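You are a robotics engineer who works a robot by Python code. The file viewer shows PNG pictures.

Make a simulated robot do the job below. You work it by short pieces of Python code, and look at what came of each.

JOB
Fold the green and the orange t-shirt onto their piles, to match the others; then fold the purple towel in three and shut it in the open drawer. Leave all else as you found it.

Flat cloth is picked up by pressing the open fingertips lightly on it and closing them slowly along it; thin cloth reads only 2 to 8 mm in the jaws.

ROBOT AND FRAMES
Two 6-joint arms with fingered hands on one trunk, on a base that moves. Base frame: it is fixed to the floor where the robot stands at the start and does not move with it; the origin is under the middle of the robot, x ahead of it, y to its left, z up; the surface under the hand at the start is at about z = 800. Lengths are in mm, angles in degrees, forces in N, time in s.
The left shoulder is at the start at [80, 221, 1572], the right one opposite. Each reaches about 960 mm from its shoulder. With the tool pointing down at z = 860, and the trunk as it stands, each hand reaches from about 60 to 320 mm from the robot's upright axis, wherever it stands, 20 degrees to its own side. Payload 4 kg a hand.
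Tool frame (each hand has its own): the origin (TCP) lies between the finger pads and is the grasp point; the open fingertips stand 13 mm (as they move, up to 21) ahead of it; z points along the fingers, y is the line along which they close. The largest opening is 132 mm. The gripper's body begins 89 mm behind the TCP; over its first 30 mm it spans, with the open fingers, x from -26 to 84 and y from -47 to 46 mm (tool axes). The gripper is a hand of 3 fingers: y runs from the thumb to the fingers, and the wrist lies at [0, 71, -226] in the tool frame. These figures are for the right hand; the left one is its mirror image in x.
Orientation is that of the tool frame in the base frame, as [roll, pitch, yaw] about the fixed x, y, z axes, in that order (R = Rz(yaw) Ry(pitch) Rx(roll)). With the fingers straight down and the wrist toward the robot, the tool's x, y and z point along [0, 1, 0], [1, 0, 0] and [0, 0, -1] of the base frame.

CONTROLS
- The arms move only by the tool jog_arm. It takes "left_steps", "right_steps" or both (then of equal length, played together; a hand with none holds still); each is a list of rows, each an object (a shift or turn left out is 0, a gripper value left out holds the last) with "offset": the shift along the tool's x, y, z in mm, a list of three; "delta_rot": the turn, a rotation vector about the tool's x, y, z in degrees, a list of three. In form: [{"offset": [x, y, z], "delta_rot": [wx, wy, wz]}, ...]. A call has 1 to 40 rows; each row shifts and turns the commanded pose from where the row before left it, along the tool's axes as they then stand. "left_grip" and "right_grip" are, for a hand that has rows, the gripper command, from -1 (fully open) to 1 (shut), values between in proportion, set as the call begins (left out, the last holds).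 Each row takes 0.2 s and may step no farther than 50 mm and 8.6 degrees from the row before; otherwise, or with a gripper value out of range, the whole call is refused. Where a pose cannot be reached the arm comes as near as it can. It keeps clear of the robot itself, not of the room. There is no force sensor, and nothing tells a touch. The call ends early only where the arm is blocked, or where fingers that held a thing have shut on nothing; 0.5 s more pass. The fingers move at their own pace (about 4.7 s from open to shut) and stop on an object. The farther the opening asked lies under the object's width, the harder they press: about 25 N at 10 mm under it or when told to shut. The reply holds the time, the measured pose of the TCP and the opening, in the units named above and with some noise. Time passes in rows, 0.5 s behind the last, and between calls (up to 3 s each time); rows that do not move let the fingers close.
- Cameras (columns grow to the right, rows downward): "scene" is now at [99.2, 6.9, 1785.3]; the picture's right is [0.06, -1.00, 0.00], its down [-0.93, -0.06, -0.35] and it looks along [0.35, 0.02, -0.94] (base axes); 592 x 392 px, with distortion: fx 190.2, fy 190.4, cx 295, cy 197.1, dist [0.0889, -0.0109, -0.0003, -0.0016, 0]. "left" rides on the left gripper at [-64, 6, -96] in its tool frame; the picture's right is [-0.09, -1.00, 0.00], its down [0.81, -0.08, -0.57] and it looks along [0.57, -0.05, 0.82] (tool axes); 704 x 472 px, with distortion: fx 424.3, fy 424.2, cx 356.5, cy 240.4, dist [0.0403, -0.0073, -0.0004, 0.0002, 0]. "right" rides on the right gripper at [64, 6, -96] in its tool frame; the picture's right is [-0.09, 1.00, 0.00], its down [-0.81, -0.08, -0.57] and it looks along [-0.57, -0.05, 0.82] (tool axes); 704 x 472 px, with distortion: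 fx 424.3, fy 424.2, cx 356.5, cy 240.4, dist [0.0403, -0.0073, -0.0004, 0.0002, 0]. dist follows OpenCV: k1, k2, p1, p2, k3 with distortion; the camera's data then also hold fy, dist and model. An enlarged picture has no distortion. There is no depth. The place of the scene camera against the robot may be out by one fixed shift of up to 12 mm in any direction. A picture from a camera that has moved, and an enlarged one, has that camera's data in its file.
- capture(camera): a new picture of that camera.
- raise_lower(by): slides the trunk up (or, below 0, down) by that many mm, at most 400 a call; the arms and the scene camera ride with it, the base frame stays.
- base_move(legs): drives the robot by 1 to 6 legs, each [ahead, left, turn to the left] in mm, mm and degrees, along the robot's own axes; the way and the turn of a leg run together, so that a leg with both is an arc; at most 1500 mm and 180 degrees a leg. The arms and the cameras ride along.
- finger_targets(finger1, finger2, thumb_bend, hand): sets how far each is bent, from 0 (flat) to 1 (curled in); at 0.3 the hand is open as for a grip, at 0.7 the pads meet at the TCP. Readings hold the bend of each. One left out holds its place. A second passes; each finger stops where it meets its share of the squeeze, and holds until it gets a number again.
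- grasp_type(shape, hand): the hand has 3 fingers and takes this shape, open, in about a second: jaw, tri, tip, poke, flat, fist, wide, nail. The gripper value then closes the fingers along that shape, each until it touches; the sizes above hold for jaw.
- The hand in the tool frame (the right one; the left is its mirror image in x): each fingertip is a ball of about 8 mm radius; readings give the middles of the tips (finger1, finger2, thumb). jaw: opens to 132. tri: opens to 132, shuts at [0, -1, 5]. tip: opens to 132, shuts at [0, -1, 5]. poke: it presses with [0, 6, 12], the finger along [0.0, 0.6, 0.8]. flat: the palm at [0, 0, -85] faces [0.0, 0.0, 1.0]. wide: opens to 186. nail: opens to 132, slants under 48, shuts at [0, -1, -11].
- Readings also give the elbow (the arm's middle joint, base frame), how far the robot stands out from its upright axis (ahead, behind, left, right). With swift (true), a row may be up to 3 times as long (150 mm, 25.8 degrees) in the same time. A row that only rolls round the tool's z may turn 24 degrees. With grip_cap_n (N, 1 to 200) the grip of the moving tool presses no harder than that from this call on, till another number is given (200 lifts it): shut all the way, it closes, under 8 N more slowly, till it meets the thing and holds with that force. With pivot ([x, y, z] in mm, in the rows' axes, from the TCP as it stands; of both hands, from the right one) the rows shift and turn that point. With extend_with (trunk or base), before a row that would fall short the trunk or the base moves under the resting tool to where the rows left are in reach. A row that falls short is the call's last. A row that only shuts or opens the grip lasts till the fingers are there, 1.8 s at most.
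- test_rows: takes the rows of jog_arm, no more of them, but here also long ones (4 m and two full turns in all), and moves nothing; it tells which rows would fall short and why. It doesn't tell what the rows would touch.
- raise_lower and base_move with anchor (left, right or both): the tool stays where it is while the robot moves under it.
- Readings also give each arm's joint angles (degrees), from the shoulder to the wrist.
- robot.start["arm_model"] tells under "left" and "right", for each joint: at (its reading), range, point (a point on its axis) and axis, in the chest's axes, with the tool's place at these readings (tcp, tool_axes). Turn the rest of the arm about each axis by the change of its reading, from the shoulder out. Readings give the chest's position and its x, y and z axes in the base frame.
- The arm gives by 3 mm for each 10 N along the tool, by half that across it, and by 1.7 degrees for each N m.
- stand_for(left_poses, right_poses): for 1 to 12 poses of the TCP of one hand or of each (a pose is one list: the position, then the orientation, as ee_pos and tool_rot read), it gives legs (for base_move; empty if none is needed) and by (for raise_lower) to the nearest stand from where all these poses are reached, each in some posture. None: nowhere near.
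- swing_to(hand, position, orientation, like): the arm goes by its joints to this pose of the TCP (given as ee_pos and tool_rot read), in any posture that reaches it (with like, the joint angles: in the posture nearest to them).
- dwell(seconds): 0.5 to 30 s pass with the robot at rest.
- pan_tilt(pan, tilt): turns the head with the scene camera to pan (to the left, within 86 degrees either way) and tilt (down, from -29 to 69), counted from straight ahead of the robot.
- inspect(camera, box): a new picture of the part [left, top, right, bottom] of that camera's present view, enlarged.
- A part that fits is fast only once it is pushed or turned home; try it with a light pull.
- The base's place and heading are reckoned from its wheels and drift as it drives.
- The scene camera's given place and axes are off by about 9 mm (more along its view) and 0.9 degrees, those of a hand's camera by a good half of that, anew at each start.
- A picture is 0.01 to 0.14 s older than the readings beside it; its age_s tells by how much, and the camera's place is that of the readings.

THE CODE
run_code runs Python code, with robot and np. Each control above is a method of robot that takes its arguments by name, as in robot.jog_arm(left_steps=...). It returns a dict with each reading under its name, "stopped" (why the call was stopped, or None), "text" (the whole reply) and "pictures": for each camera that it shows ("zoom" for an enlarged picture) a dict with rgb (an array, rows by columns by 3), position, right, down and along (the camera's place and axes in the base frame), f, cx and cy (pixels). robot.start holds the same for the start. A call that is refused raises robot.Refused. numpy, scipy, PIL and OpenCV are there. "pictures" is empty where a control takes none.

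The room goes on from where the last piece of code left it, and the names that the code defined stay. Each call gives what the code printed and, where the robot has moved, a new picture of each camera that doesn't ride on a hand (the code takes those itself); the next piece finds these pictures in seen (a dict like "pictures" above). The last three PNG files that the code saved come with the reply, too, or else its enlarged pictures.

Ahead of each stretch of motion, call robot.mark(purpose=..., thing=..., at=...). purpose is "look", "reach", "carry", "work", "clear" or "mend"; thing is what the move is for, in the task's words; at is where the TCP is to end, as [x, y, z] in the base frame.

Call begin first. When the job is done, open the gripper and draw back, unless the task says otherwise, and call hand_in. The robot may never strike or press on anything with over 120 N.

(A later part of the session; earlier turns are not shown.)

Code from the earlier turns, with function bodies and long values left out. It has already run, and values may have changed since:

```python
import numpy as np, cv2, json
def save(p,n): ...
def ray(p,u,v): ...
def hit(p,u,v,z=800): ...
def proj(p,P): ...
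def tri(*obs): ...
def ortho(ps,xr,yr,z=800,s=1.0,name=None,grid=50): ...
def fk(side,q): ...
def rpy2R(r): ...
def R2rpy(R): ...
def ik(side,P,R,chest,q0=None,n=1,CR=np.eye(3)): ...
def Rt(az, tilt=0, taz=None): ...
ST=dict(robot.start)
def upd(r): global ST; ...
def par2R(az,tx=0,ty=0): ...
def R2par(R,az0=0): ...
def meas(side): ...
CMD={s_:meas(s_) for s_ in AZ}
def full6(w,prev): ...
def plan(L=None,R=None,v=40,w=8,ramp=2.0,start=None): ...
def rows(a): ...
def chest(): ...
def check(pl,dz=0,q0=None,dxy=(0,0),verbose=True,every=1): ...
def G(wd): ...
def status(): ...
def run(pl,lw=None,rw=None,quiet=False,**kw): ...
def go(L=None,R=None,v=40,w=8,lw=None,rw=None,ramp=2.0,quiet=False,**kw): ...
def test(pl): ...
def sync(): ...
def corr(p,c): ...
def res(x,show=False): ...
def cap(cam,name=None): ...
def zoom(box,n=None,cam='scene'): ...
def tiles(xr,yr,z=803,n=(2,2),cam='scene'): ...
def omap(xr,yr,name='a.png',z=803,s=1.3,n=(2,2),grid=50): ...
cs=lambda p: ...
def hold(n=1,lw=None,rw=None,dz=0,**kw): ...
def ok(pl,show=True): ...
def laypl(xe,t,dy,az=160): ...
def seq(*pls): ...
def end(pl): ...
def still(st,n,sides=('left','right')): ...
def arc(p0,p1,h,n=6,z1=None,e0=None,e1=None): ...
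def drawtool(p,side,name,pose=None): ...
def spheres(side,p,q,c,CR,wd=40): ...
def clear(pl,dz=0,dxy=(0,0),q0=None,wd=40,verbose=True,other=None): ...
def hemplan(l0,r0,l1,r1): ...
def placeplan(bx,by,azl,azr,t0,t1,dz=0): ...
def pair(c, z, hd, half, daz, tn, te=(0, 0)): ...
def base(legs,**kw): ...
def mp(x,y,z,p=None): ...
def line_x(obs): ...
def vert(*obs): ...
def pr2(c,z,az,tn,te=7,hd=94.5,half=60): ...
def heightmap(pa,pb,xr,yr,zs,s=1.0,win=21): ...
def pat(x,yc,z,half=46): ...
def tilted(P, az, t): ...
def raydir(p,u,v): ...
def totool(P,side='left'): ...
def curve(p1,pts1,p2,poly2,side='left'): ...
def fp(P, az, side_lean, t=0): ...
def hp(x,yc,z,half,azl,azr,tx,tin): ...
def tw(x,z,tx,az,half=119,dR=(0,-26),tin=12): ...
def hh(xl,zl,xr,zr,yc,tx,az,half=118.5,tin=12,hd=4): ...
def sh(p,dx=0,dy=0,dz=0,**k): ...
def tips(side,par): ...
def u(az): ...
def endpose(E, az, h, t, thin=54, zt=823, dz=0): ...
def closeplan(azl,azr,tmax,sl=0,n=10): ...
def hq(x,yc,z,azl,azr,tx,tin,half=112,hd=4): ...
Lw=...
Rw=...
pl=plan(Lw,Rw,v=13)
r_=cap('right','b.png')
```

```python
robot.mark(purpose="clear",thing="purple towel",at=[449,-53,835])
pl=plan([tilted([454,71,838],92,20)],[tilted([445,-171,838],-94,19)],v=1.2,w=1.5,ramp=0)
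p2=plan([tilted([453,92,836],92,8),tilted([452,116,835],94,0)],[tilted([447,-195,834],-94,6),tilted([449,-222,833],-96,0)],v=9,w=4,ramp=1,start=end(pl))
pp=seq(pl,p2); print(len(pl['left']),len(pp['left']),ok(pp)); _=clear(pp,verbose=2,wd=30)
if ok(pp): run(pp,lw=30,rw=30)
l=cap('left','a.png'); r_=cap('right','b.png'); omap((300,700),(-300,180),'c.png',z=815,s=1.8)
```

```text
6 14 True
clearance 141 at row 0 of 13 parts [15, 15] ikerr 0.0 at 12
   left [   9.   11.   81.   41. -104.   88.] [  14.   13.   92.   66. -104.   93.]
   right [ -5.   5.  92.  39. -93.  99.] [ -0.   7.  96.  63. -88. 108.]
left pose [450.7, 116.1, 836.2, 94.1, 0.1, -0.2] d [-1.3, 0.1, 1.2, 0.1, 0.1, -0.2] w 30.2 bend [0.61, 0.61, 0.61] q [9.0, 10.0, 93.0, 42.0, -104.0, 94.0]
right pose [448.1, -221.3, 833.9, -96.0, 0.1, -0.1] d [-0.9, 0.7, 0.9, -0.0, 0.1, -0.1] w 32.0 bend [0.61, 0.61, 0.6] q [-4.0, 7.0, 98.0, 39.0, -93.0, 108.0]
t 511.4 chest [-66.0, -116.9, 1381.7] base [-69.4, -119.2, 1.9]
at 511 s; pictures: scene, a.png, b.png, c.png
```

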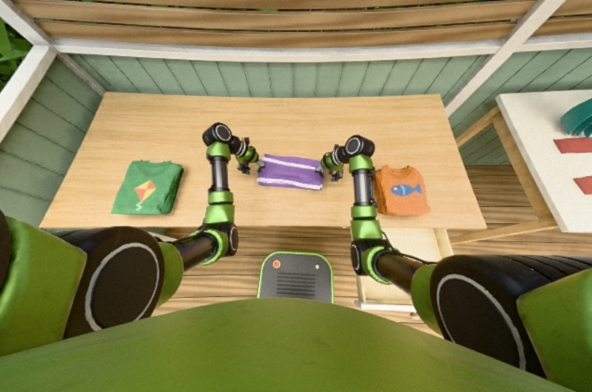

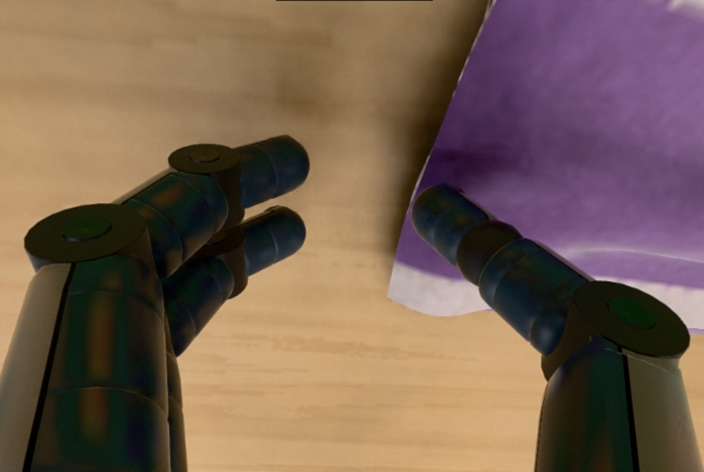

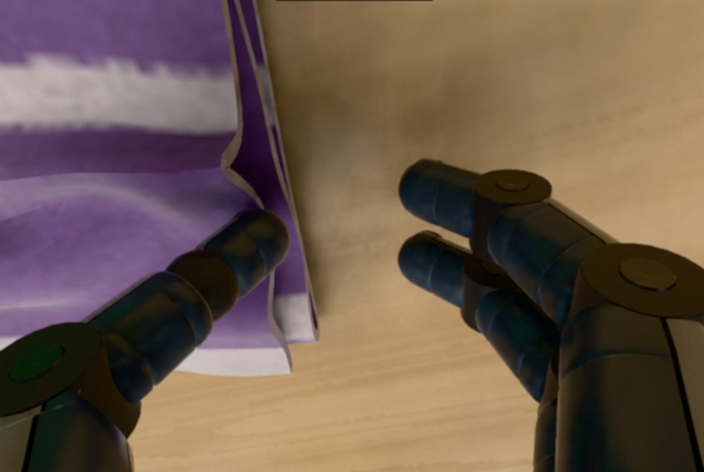

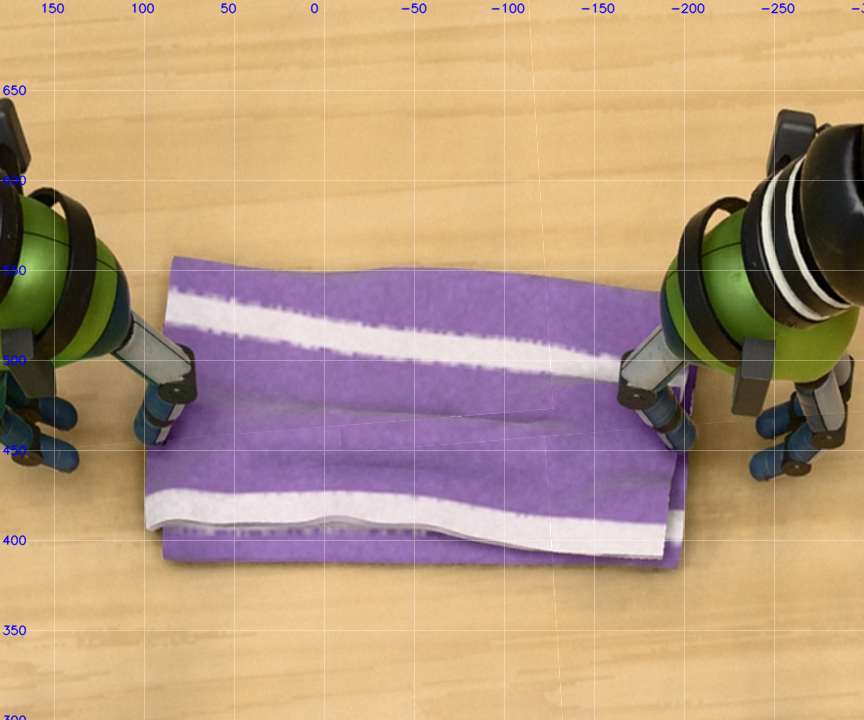

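```python
def nearpose(th,az,h,t,zt=823,dz=0):
    p=tilted((0,0,0),az,t); R_=par2R(*p[3:])
    return tilted(np.r_[th,zt+dz]-R_@np.array([0,-h,4.]),az,t)
THL=np.array([437,32.]); THR=np.array([433,-136.]); AZL,AZR=156,-152
def nearclose(n=12,tmax=24):
    out={'left':[],'right':[]}
    for k in range(n+1):
        h=max(36-2.8*k,13); t=min(tmax,np.degrees(np.arcsin(13/(2*h))))
        for s_,th,az in(('left',THL,AZL),('right',THR,AZR)): out[s_].append(np.array(nearpose(th,az,h,t),float))
    return {s_:np.array(v) for s_,v in out.items()}
cp=nearclose(); print(cp['left'][[0,-1]].round(1),cp['right'][[0,-1]].round(1))
pl=plan([[445,112,858,108,1,-1],sh(cp['left'][0],0,0,40)],[[443,-217,858,-110,1,1],sh(cp['right'][0],0,0,40)],v=20,w=9)
pd=plan([cp['left'][0].tolist()],[cp['right'][0].tolist()],v=14,ramp=1.5,start=end(pl))
print(len(pl['left']),ok(seq(pl,pd,cp))); _=clear(seq(pl,pd),verbose=2,wd=56); _=clear(cp,verbose=2,wd=20)
```

```text
[[404.   46.7 820.4 156.    9.5  -4.2]
 [424.7  37.5 821.4 156.   21.9  -9.8]] [[ 401.1 -153.   820.4 -152.     9.2    4.9]
 [ 421.1 -142.3  821.4 -152.    21.2   11.3]]
right hand would fall short: row 10 (row 10: joint 6 at its end (1 is at the shoulder); short by 6.0 mm and 2.0 degrees; another posture of the arm reaches the last pose; with extend_with the robot looks for a place from which the rows are in reach)
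11 False
clearance 106 at row 10 of 15 parts [6, 6] ikerr 8.7 at 10
   left [  -4.  -12.   92.   19. -104.   93.] [  9.  11. 118.  42. -53. 156.]
   right [-22. -10.  96.   6. -93. 108.] [ -4.   7. 116.  39. -50. 172.]
clearance 105 at row 3 of 12 parts [6, 6] ikerr 6.8 at 0
   left [ -4. -16. 110.  21. -53. 140.] [ -2. -12. 112.  36. -38. 153.]
   right [-22. -14. 108.   7. -50. 172.] [-22. -10. 110.   7. -31. 172.]
at 511 s; pictures: scene
```

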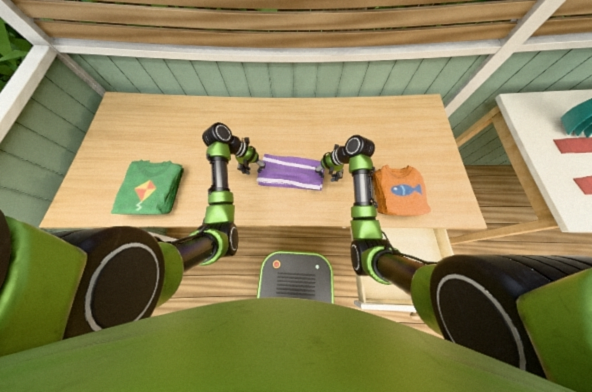

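```python
AZL,AZR=157,-155
cp=nearclose()
robot.mark(purpose="reach",thing="purple towel",at=[403,-53,820])
pl=plan([[443,100,858,110,1,-1],sh(cp['left'][0],0,-60,42)],[[443,-220,858,-112,1,1],sh(cp['right'][0],0,-60,42)],v=22,w=9)
print(len(pl['left']),ok(pl)); _=clear(pl,verbose=2,wd=56); _=clear(cp,verbose=2,wd=20,dxy=(0,60))
```

```text
11 True
clearance 101 at row 10 of 10 parts [6, 6] ikerr 0.0 at 10
   left [ -16.  -10.   92.    8. -104.   93.] [  9.  11. 117.  41. -57. 170.]
   right [-14. -12.  96.   8. -93. 108.] [ -4.   7. 119.  39. -57. 169.]
clearance 100 at row 3 of 12 parts [6, 6] ikerr 0.0 at 8
   left [-16. -15. 109.   9. -50. 161.] [-15. -11. 111.  17. -32. 169.]
   right [-14. -17. 111.   9. -50. 160.] [-13. -13. 113.  17. -32. 168.]
at 511 s; pictures: scene
```

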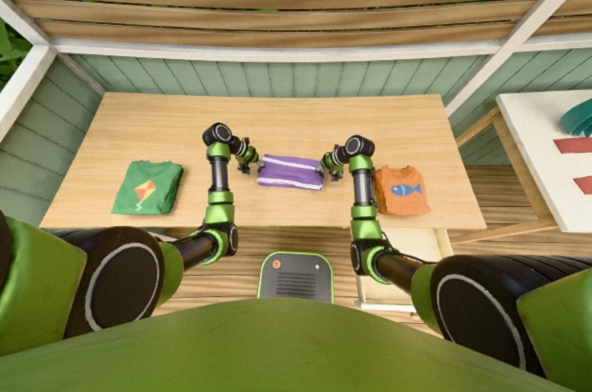

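```python
run(pl,lw=56,rw=56,quiet=True)
base([[2,60,0]])
l=cap('left','a.png'); r_=cap('right','b.png'); omap((300,700),(-300,180),'c.png',z=815,s=1.8)
```

```text
Traceback (most recent call last):
  File "code196", line 1, in <module>
    run(pl,lw=56,rw=56,quiet=True)
    ~~~^^^^^^^^^^^^^^^^^^^^^^^^^^^
  File "code6", line 70, in run
    r=upd(robot.jog_arm(**a))
          ~~~~~~~~~~~~~^^^^^
Refused: row 3 steps farther than a row can; nothing moved
at 511 s; pictures: scene
```

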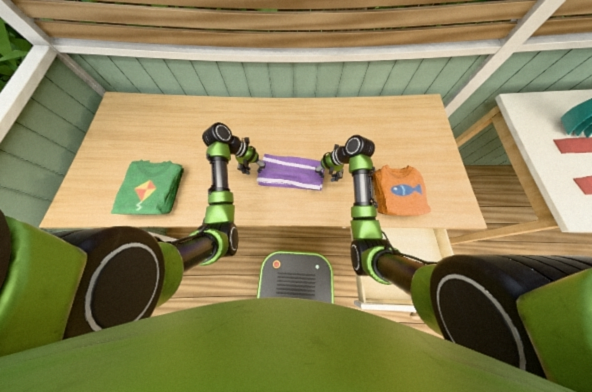

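```python
pl=plan([[443,100,858,110,1,-1],sh(cp['left'][0],0,-60,42)],[[443,-220,858,-112,1,1],sh(cp['right'][0],0,-60,42)],v=22,w=7.8)
run(pl,lw=56,rw=56,quiet=True)
base([[2,60,0]])
l=cap('left','a.png'); r_=cap('right','b.png'); omap((300,700),(-300,180),'c.png',z=815,s=1.8)
```

```text
left pose [403.3, 46.9, 863.5, 156.8, 9.9, -4.1] d [0.0, 0.0, 0.0, 0.0, 0.0, 0.0] w 55.5 bend [0.53, 0.53, 0.53] q [-16.0, -11.0, 118.0, 8.0, -57.0, 170.0]
right pose [399.6, -150.5, 862.9, -154.9, 9.6, 4.4] d [0.0, 0.0, 0.0, 0.0, 0.0, 0.0] w 56.0 bend [0.54, 0.53, 0.53] q [-14.0, -13.0, 120.0, 9.0, -57.0, 169.0]
t 515.8 chest [-67.0, -57.2, 1381.7] base [-66.7, -55.3, 1.8]
at 516 s; pictures: scene, a.png, b.png, c.png
```

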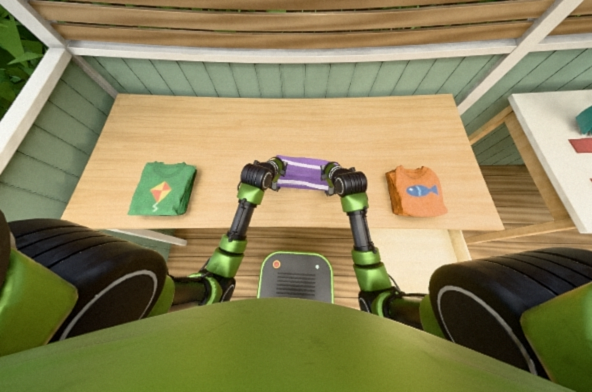

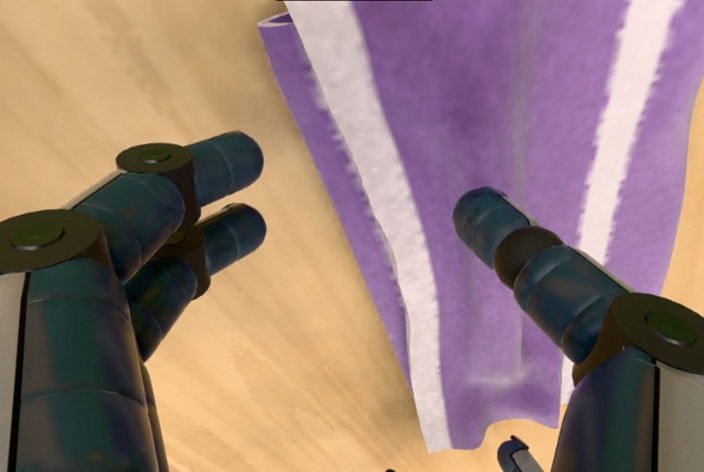

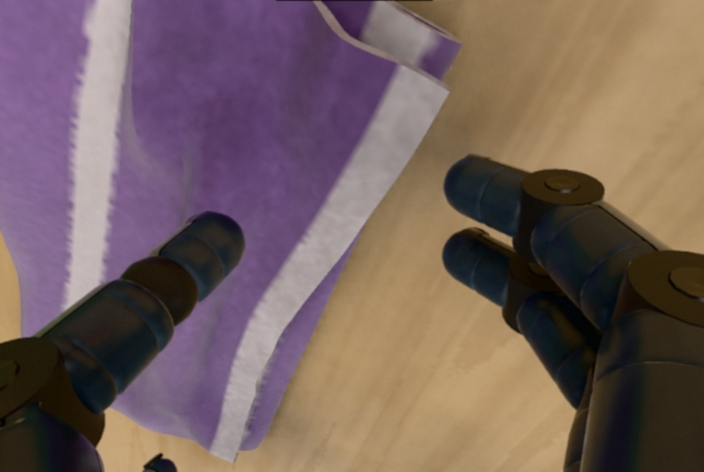

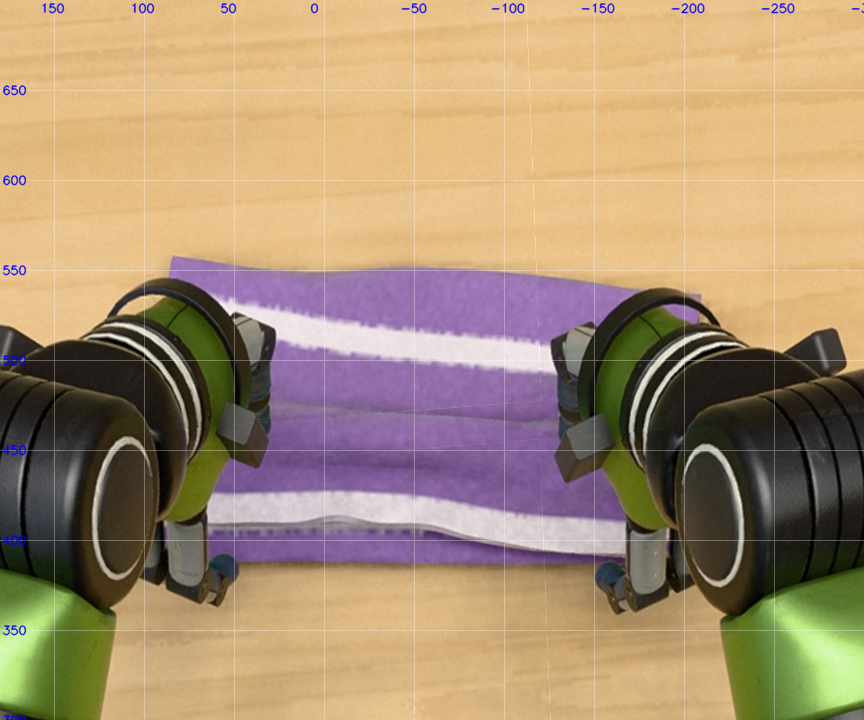

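```python
print(hit(l,300,130,814),hit(r_,352,250,814),hit(r_,462,43,814))
THL=np.array([440,32.]); THR=np.array([434,-136.])
cp=nearclose()
pd=plan([cp['left'][0].tolist()],[cp['right'][0].tolist()],v=14,ramp=1.5)
print(ok(seq(pd,cp)))
run(pd)
run(cp,lw=0,rw=0)
l=cap('left','a.png'); r_=cap('right','b.png'); omap((300,700),(-300,180),'c.png',z=815,s=1.8)
print(ST['left_fingertips'],ST['right_fingertips'])
```

```text
[393.36157835  57.46889075 814.        ] [ 392.2764429  -109.74677979  814.        ] [ 388.32561203 -197.33340264  814.        ]
True
left pose [406.9, 47.4, 821.2, 156.8, 9.9, -4.1] d [0.2, 1.3, 0.8, -0.2, 0.3, -0.1] w 55.5 bend [0.53, 0.53, 0.53] q [-16.0, -11.0, 111.0, 9.0, -50.0, 168.0]
right pose [400.9, -150.7, 820.8, -154.8, 9.6, 4.4] d [-0.4, 0.6, 0.4, 0.2, 0.2, 0.0] w 56.0 bend [0.54, 0.53, 0.53] q [-14.0, -14.0, 114.0, 10.0, -50.0, 167.0]
t 517.3 chest [-67.4, -56.0, 1381.7] base [-66.7, -55.3, 1.8]
left pose [427.6, 37.9, 821.8, 156.9, 22.0, -9.5] d [0.0, 0.6, 0.4, -0.1, -0.1, -0.1] w 0.0 bend [0.7, 0.71, 0.69] q [-15.0, -14.0, 109.0, 16.0, -32.0, 162.0]
right pose [421.2, -140.9, 821.8, -154.9, 21.5, 10.2] d [-0.6, 0.8, 0.4, 0.1, -0.2, 0.0] w 0.0 bend [0.7, 0.7, 0.68] q [-13.0, -17.0, 111.0, 18.0, -32.0, 160.0]
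t 520.2 chest [-67.4, -56.0, 1381.7] base [-66.7, -55.3, 1.8]
[[-12.6, 7.9, 6.8], [12.1, 6.3, 6.8], [0.1, -12.6, 5.2]] [[11.9, 7.3, 7.1], [-12.1, 6.9, 6.7], [0.4, -15.7, 5.7]]
at 521 s; pictures: scene, a.png, b.png, c.png
```

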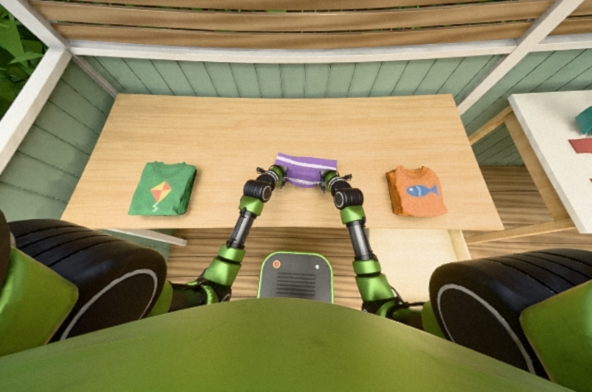

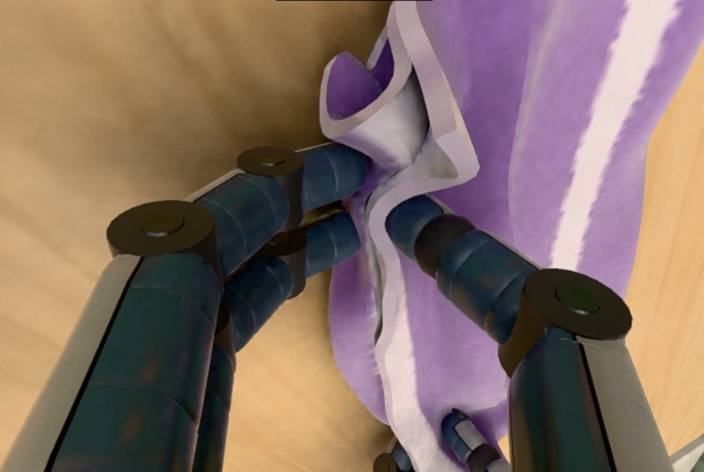

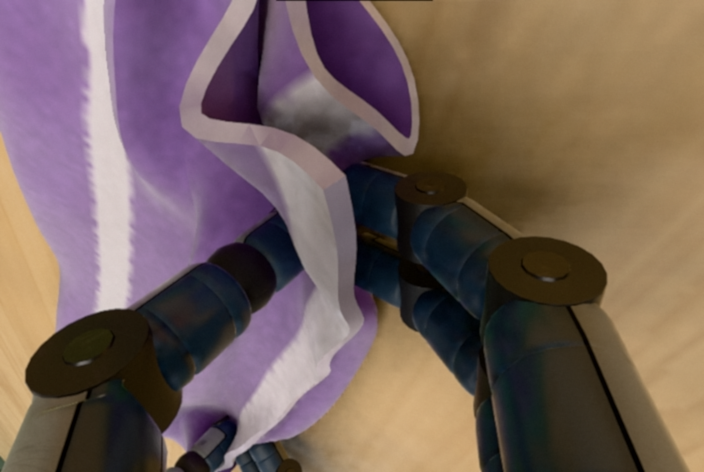

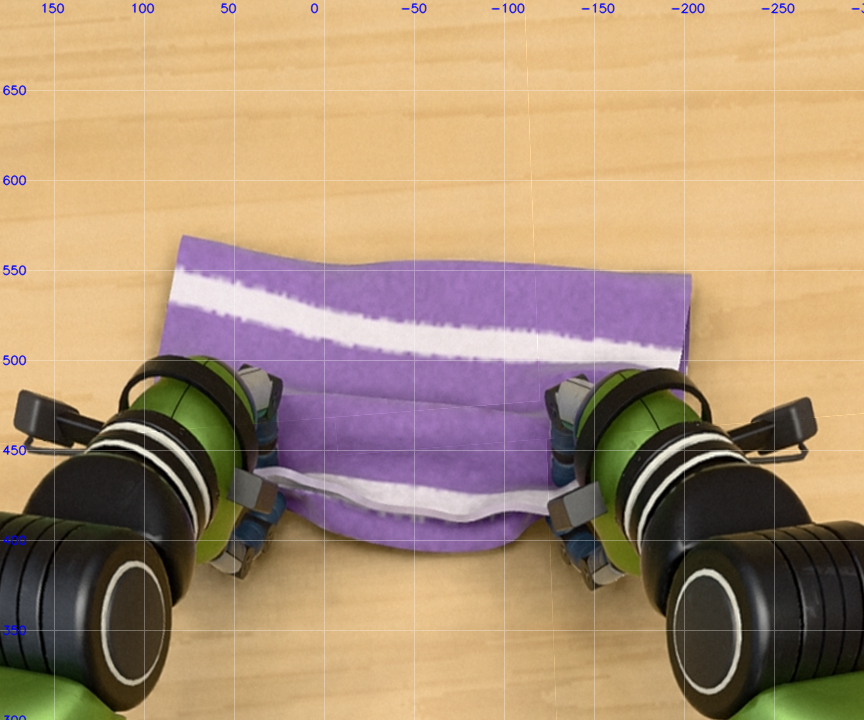

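```python
robot.mark(purpose="carry",thing="purple towel",at=[480,-52,1020])
Lw=[tilted([434,39,850],156,22),tilted([465,40,910],154,20),tilted([485,40,975],152,18)]
Rw=[tilted([428,-142,850],-154,22),tilted([459,-143,910],-152,20),tilted([479,-143,975],-150,18)]
pl=plan(Lw,Rw,v=16); print(len(pl['left']),ok(pl)); _=clear(pl,verbose=2,wd=0)
if ok(pl): run(pl)
l=cap('left','a.png'); r_=cap('right','b.png'); zs=zoom([255,115,355,190],'c.png')
print(ST['left_fingertips'],ST['right_fingertips'])
```

```text
14 True
clearance 105 at row 0 of 13 parts [6, 6] ikerr 0.0 at 13
   left [-15. -14. 109.  16. -68. 162.] [-11.   4. 120.  17. -32. 163.]
   right [-13. -17. 111.  17. -69. 160.] [ -9.   1. 123.  18. -32. 163.]
left pose [485.2, 41.0, 974.8, 152.0, 15.9, -8.6] d [0.2, 1.0, -0.2, 0.0, 0.0, -0.1] w 0.0 bend [0.7, 0.71, 0.7] q [-12.0, 3.0, 121.0, 17.0, -68.0, 164.0]
right pose [478.9, -142.5, 974.9, -150.2, 15.5, 9.1] d [-0.1, 0.5, -0.1, -0.2, -0.1, 0.1] w 0.0 bend [0.71, 0.71, 0.68] q [-9.0, 1.0, 124.0, 18.0, -69.0, 163.0]
t 523.9 chest [-66.0, -55.9, 1381.7] base [-66.7, -55.3, 1.8]
[[-12.6, 7.9, 6.8], [12.1, 6.3, 6.8], [-0.7, -11.5, 5.0]] [[11.4, 5.6, 6.3], [-11.8, 6.4, 5.5], [-0.1, -12.6, 4.8]]
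at 524 s; pictures: scene, a.png, b.png, c.png
```

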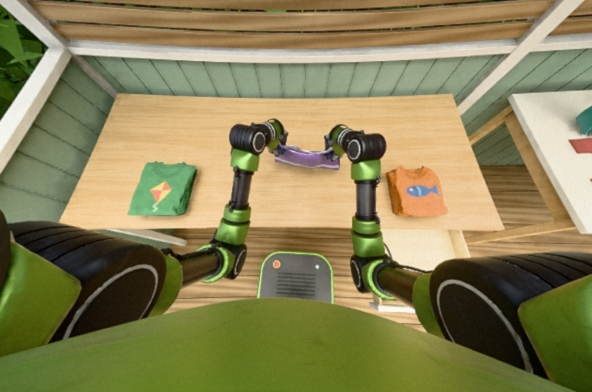

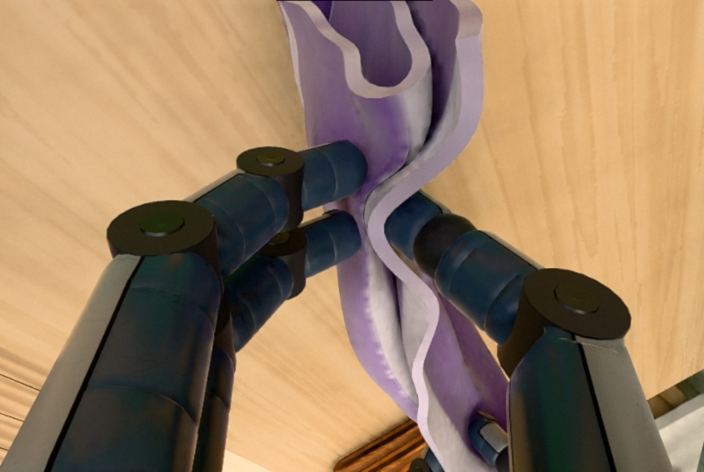

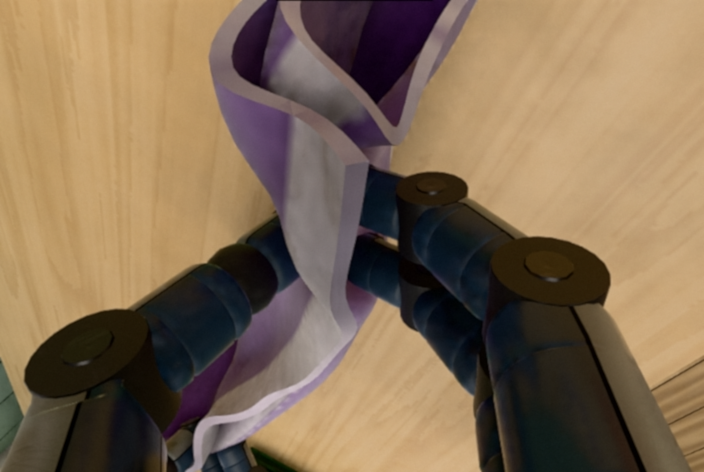

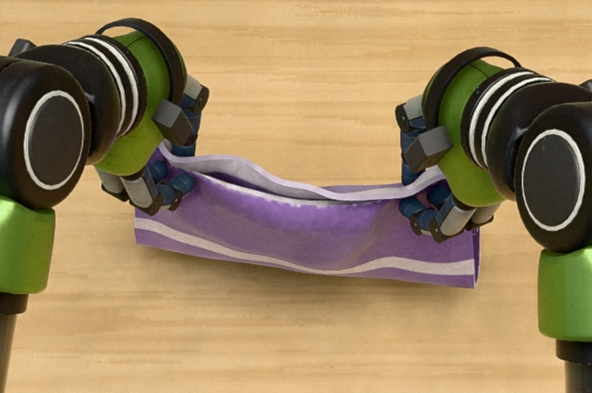

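```python
zl=zoom([280,60,480,400],'a.png','left'); zr=zoom([260,100,440,400],'b.png','right'); zs2=zoom([272,135,342,175],'c.png')
curve(l,[(362,240),(362,270),(366,320),(385,380)],zs,[(175,165),(190,173),(215,183),(260,199),(310,206),(360,206),(398,200)])
print(tri((l,288,2),(zs,135,243)))
print([hit(zs,135,243,z).round() for z in (870,850,830)],[hit(zs,475,287,z).round() for z in (870,850,830)])
```

```text
(362, 240) (array([482.3,  39.3, 981.8]), [0.1, 0.1]) [ 2.9 -0.5 -7.2]
(362, 270) (array([477.9,  26.4, 978.8]), [0.0, 0.0]) [16.3 -1.6 -3.6]
(366, 320) (array([470.5,   2.5, 976.6]), [0.0, 0.0]) [40.9 -5.4 -0.1]
(385, 380) (array([462.9, -41.4, 972.8]), [0.1, 0.1]) [ 83.2 -17.4   7.9]
(array([499.6,  78. , 852.1]), [8.1, 8.1])
[array([483.,  81., 870.]), array([495.,  84., 850.]), array([507.,  88., 830.])] [array([ 463., -201.,  870.]), array([ 475., -205.,  850.]), array([ 487., -209.,  830.])]
at 525 s; pictures: a.png, b.png, c.png
```

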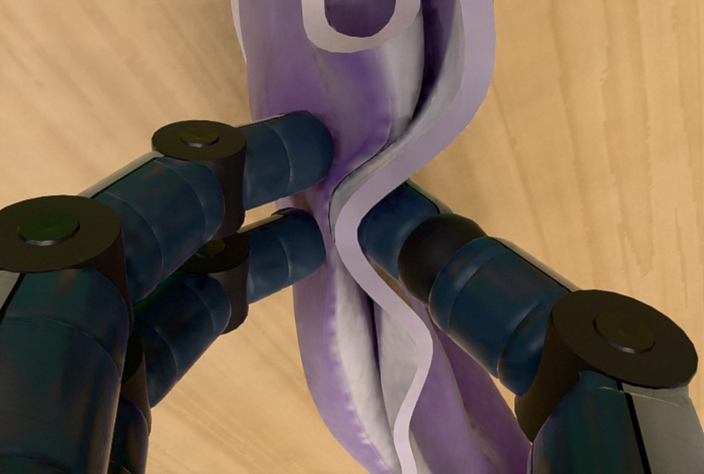

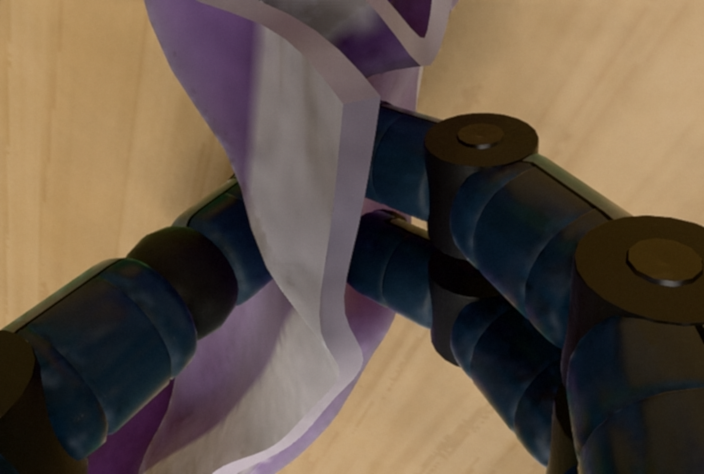

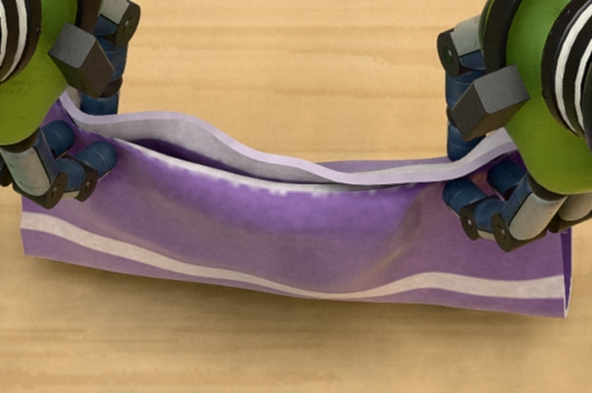

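```python
robot.mark(purpose="mend",thing="purple towel",at=CMD['left'][:3].round().tolist())
def ft(hand,**k):
    upd(robot.finger_targets(hand=hand,**k)); print(hand,k,ST[hand+'_bend'],ST[hand+'_fingertips'])
ft('left',finger2=0.58)
zs=zoom([262,128,352,188],'a.png')
ft('left',finger2=0.75)
zl=zoom([280,60,480,400],'b.png','left')
```

```text
left {'finger2': 0.58} [0.7, 0.58, 0.7] [[-12.3, 7.0, 5.2], [12.4, 28.6, 5.0], [-0.4, -6.8, 3.9]]
left {'finger2': 0.75} [0.7, 0.67, 0.7] [[-12.3, 7.0, 5.2], [12.2, 13.3, 3.1], [0.2, -8.4, 3.9]]
at 528 s; pictures: scene, a.png, b.png
```

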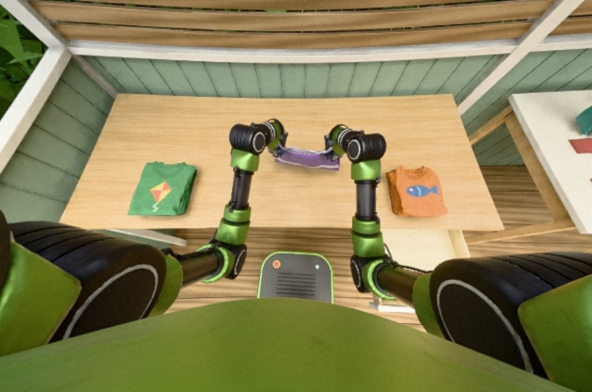

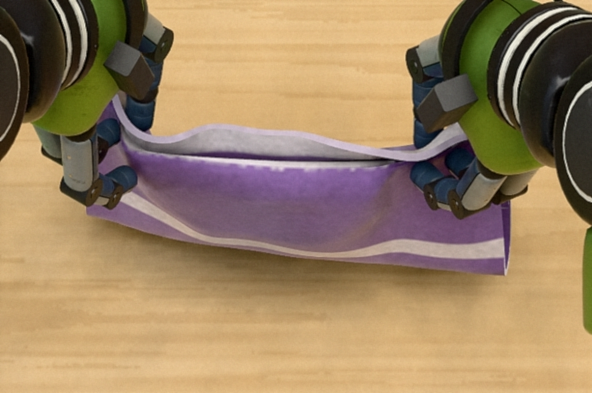

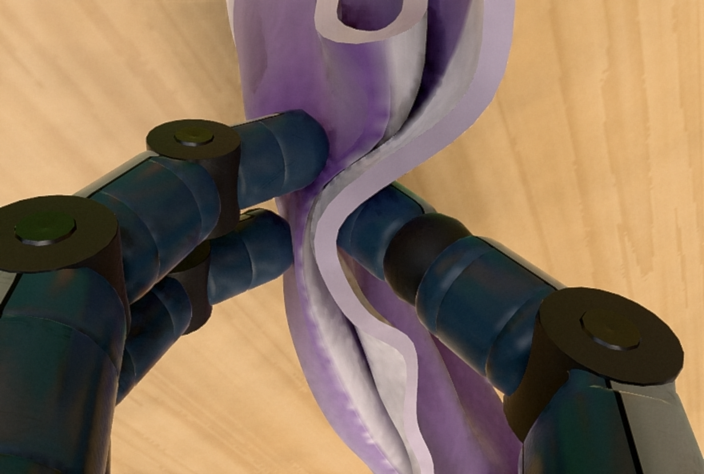

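```python
robot.mark(purpose="mend",thing="purple towel",at=[412,-52,826])
Lw=[tilted([528,40,955],153,20),tilted([522,40,932],153,20),tilted([480,40,895],153,21),tilted([440,40,855],153,22),tilted([415,40,827],153,22)]
Rw=[tilted([522,-143,955],-151,20),tilted([516,-143,932],-151,20),tilted([474,-143,895],-151,21),tilted([434,-143,855],-151,22),tilted([409,-143,827],-151,22)]
pl=plan(Lw,Rw,v=17); print(len(pl['left']),ok(pl)); _=clear(pl,verbose=2,wd=0)
if ok(pl): run(pl)
l=cap('left','a.png'); r_=cap('right','b.png'); omap((300,700),(-300,180),'c.png',z=815,s=1.8)
```

```text
17 True
clearance 109 at row 0 of 16 parts [6, 6] ikerr 0.0 at 1
   left [-13. -15. 110.  17. -68. 154.] [-10.   7. 120.  23. -37. 163.]
   right [-11. -17. 113.  17. -69. 153.] [ -8.   5. 123.  23. -37. 163.]
left pose [415.8, 41.0, 826.9, 153.0, 19.5, -10.2] d [0.8, 1.0, -0.1, 0.0, -0.1, -0.2] w 4.5 bend [0.7, 0.68, 0.7] q [-14.0, -15.0, 112.0, 23.0, -37.0, 155.0]
right pose [409.3, -142.1, 827.4, -151.0, 19.3, 10.3] d [0.3, 0.9, 0.4, -0.0, 0.1, -0.3] w 0.0 bend [0.71, 0.71, 0.68] q [-12.0, -18.0, 114.0, 23.0, -37.0, 154.0]
t 531.7 chest [-67.3, -56.0, 1381.7] base [-66.7, -55.3, 1.8]
at 532 s; pictures: scene, a.png, b.png, c.png
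```

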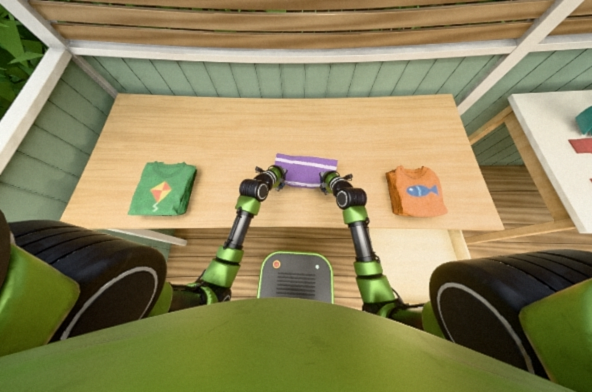

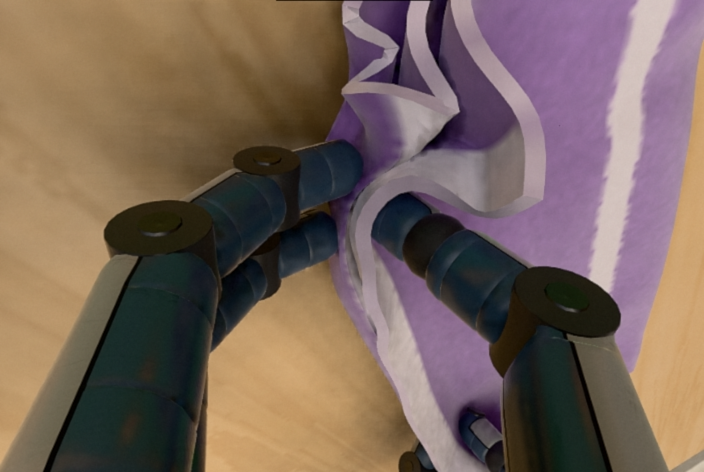

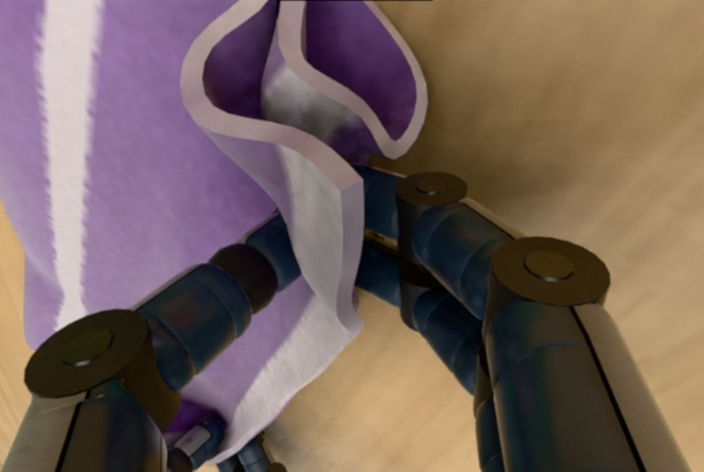

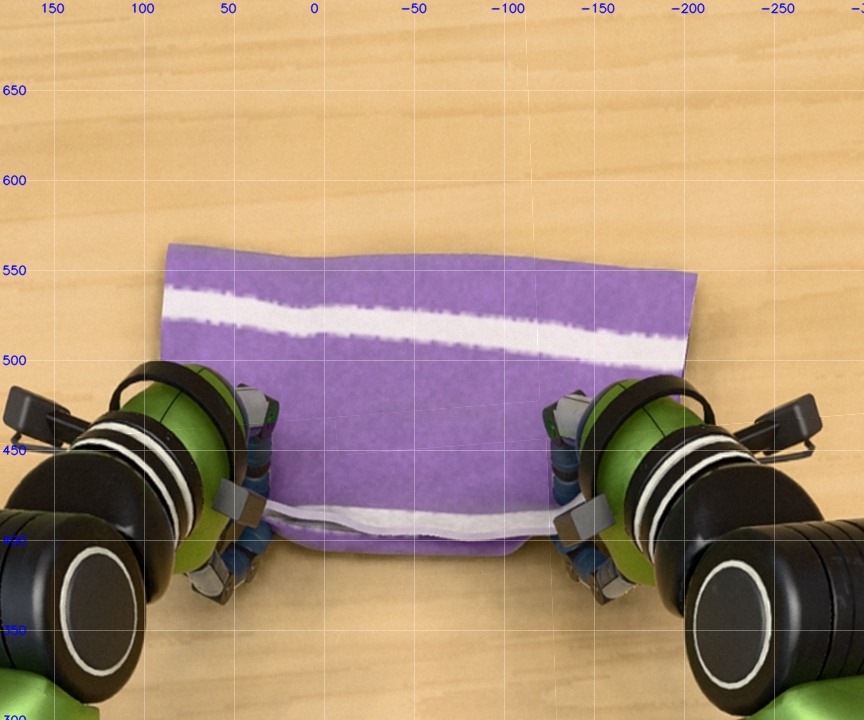

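```python
robot.mark(purpose="clear",thing="purple towel",at=[385,-52,845])
pl=plan([tilted([408,44,832],152,16),tilted([396,52,838],150,8),tilted([380,68,841],147,3)],[tilted([402,-147,832],-150,16),tilted([390,-155,838],-148,8),tilted([374,-171,841],-145,3)],v=5.5,w=3,ramp=0)
print(len(pl['left']),ok(pl)); _=clear(pl,verbose=2,wd=44)
if ok(pl): run(pl,lw=50,rw=50)
l=cap('left','a.png'); r_=cap('right','b.png'); omap((300,700),(-300,180),'c.png',z=815,s=1.8)
```

```text
11 True
clearance 113 at row 3 of 10 parts [6, 6] ikerr 0.0 at 0
   left [-13. -15. 111.  16. -66. 154.] [-11.  -9. 115.  23. -37. 159.]
   right [-12. -17. 113.  16. -66. 153.] [-10. -12. 118.  24. -37. 159.]
left pose [380.2, 68.9, 840.6, 147.0, 2.8, -1.8] d [0.2, 0.9, -0.4, 0.0, 0.3, -0.2] w 51.0 bend [0.55, 0.55, 0.55] q [-12.0, -10.0, 116.0, 17.0, -66.0, 155.0]
right pose [373.9, -170.2, 841.3, -144.9, 2.3, 1.6] d [-0.1, 0.8, 0.3, 0.1, -0.2, -0.1] w 50.2 bend [0.55, 0.55, 0.55] q [-10.0, -13.0, 118.0, 17.0, -66.0, 155.0]
t 534.2 chest [-67.1, -56.0, 1381.7] base [-66.7, -55.3, 1.8]
at 534 s; pictures: scene, a.png, b.png, c.png
```

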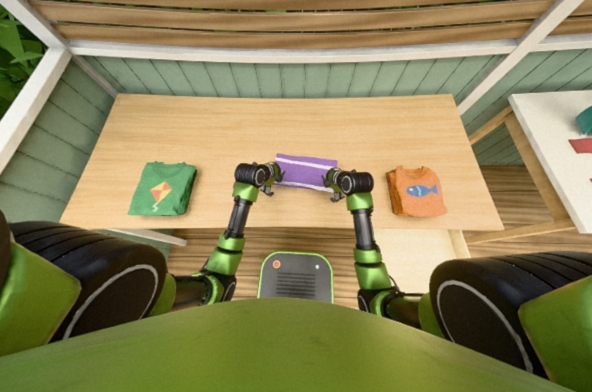

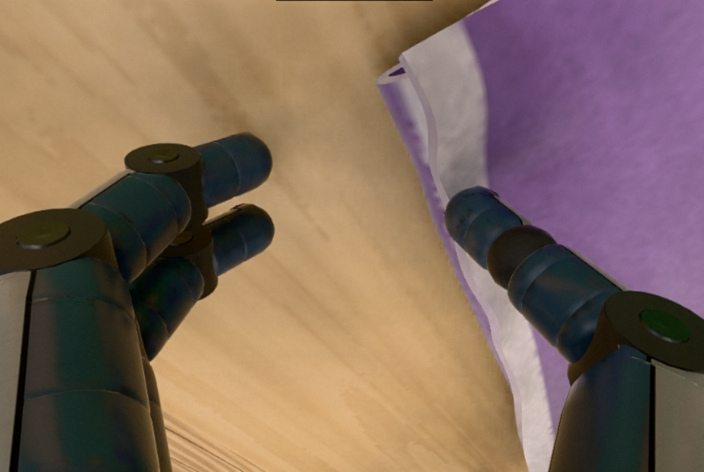

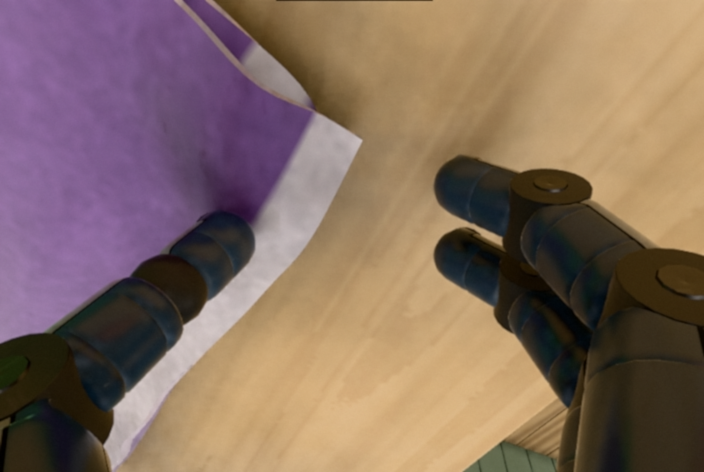

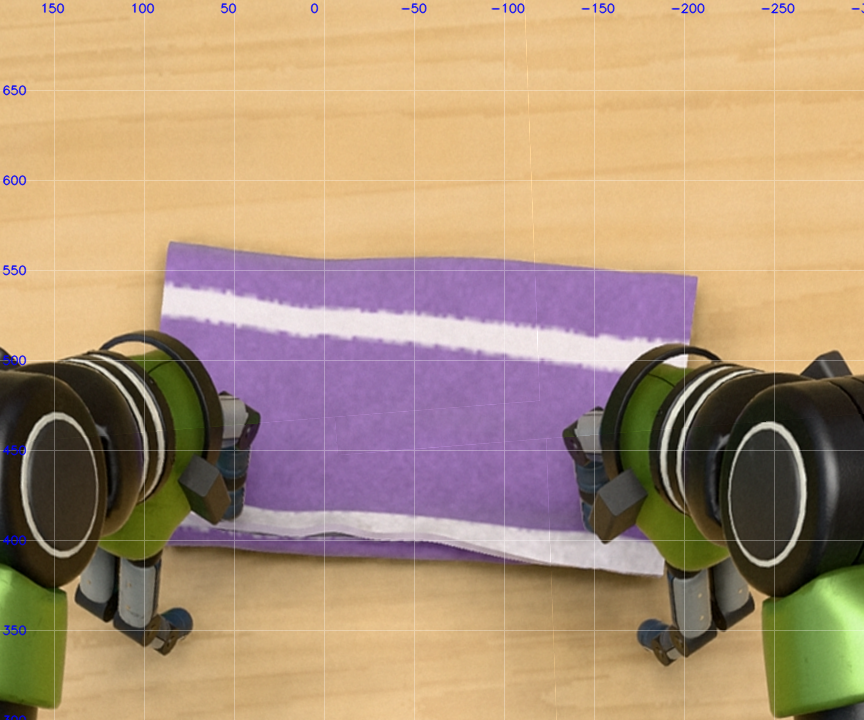

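```python
def farpose(fc,az,h,t,sl,zt=824,dz=0):
    p=np.array(fp((0,0,0),az,sl,-t),float); R_=par2R(*p[3:])
    p[:3]=np.r_[fc,zt+dz]-R_@np.array([0,h,5.]); return p
FL=np.array([496,57.]); FR=np.array([485,-171.]); AZL,AZR=161,-162; SL=8
def farclose(n=15,tmax=22,h0=42.5):
    out={'left':[],'right':[]}
    for k in range(n+1):
        h=max(h0-2.8*k,12); t=min(tmax,np.degrees(np.arcsin(15.5/(2*h))))
        out['left'].append(farpose(FL,AZL,h,t,SL)); out['right'].append(farpose(FR,AZR,h,t,-SL))
    return {s_:np.array(v) for s_,v in out.items()}
cp=farclose(); print(cp['left'][[0,-1]].round(1),cp['right'][[0,-1]].round(1))
pl=plan([[400,68,862,149,1,-3],[470,54,868,156,-6,-4],sh(cp['left'][0],0,0,40)],[[394,-170,862,-147,1,3],[460,-164,868,-156,-6,4],sh(cp['right'][0],0,0,40)],v=26,w=7)
pd=plan([cp['left'][0].tolist()],[cp['right'][0].tolist()],v=14,ramp=1.5,start=end(pl))
print(len(pl['left']),ok(seq(pl,pd,cp))); _=clear(seq(pl,pd),verbose=2,wd=69); _=clear(cp,verbose=2,wd=20)
```

```text
[[ 5.364e+02  4.320e+01  8.211e+02  1.610e+02 -1.250e+01 -4.100e+00]
 [ 5.084e+02  5.310e+01  8.241e+02  1.610e+02 -2.340e+01 -4.000e-01]] [[ 5.257e+02 -1.579e+02  8.211e+02 -1.620e+02 -1.250e+01  4.400e+00]
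 [ 4.975e+02 -1.673e+02  8.241e+02 -1.620e+02 -2.340e+01  8.000e-01]]
right hand would fall short: row 8 (row 8: joint 6 at its end (1 is at the shoulder); short by 9.0 mm and 2.0 degrees; the last pose is in reach with the trunk moved by 50.0 mm; with extend_with the robot looks for a place from which the rows are in reach)
10 False
clearance 103 at row 9 of 14 parts [6, 6] ikerr 6.7 at 9
   left [-11. -10.  74.  12. -76. 155.] [-10.  23. 116.  18. -66. 172.]
   right [-10. -12.  80.  12. -77. 155.] [ -7.  19. 118.  18. -66. 172.]
clearance 101 at row 8 of 15 parts [6, 6] ikerr 6.7 at 14
   left [-11.  23.  67.  10. -79. 171.] [-11.  27.  74.  12. -69. 172.]
   right [ -7.  19.  74.  11. -81. 172.] [ -7.  23.  80.  12. -71. 172.]
at 534 s; pictures: scene
```

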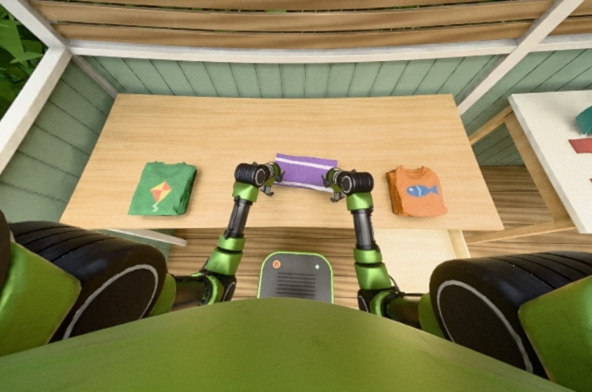

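```python
AZL,AZR,SL=158.5,-158,9
cp=farclose(); print(cp['left'][[0,-1]].round(1).tolist(),cp['right'][[0,-1]].round(1).tolist())
pl=plan([[400,68,862,149,1,-3],[470,54,868,154,-6,-4],sh(cp['left'][0],0,0,40)],[[394,-170,862,-147,1,3],[460,-164,868,-153,-6,4],sh(cp['right'][0],0,0,40)],v=24,w=7)
pd=plan([cp['left'][0].tolist()],[cp['right'][0].tolist()],v=14,ramp=1.5,start=end(pl))
good=ok(seq(pl,pd,cp)); print(good); _=clear(seq(pl,pd),verbose=2,wd=69); _=clear(cp,verbose=2,wd=20)
robot.mark(purpose="reach",thing="purple towel",at=[530,-57,821])
if good: run(pl,lw=69,rw=69)
l=cap('left','a.png'); r_=cap('right','b.png'); omap((300,700),(-300,180),'c.png',z=815,s=1.8)
```

```text
[[535.8, 41.5, 821.1, 158.5, -13.1, -4.5], [508.2, 52.6, 824.1, 158.5, -23.8, -0.3]] [[524.7, -155.2, 821.1, -158.0, -13.1, 4.4], [497.2, -166.5, 824.1, -158.0, -23.8, 0.1]]
True
clearance 101 at row 10 of 15 parts [6, 6] ikerr 0.0 at 6
   left [-11. -10.  73.  14. -76. 155.] [-10.  23. 116.  18. -66. 170.]
   right [-10. -12.  79.  14. -78. 155.] [ -7.  20. 118.  18. -66. 170.]
clearance 99 at row 8 of 15 parts [6, 6] ikerr 0.0 at 1
   left [-11.  23.  66.  12. -79. 168.] [-10.  27.  73.  15. -69. 170.]
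   right [ -8.  19.  73.  12. -82. 169.] [ -7.  23.  79.  14. -71. 170.]
left pose [535.9, 42.8, 860.5, 158.5, -13.1, -4.6] d [0.1, 1.3, -0.6, -0.0, -0.0, -0.0] w 68.0 bend [0.49, 0.49, 0.49] q [-11.0, 23.0, 81.0, 14.0, -76.0, 170.0]
right pose [524.6, -154.6, 861.3, -158.2, -13.1, 4.3] d [-0.1, 0.6, 0.2, -0.2, 0.1, -0.1] w 68.5 bend [0.49, 0.49, 0.49] q [-7.0, 19.0, 87.0, 14.0, -78.0, 170.0]
t 536.9 chest [-64.9, -56.0, 1381.7] base [-66.8, -55.3, 1.8]
at 537 s; pictures: scene, a.png, b.png, c.png
```

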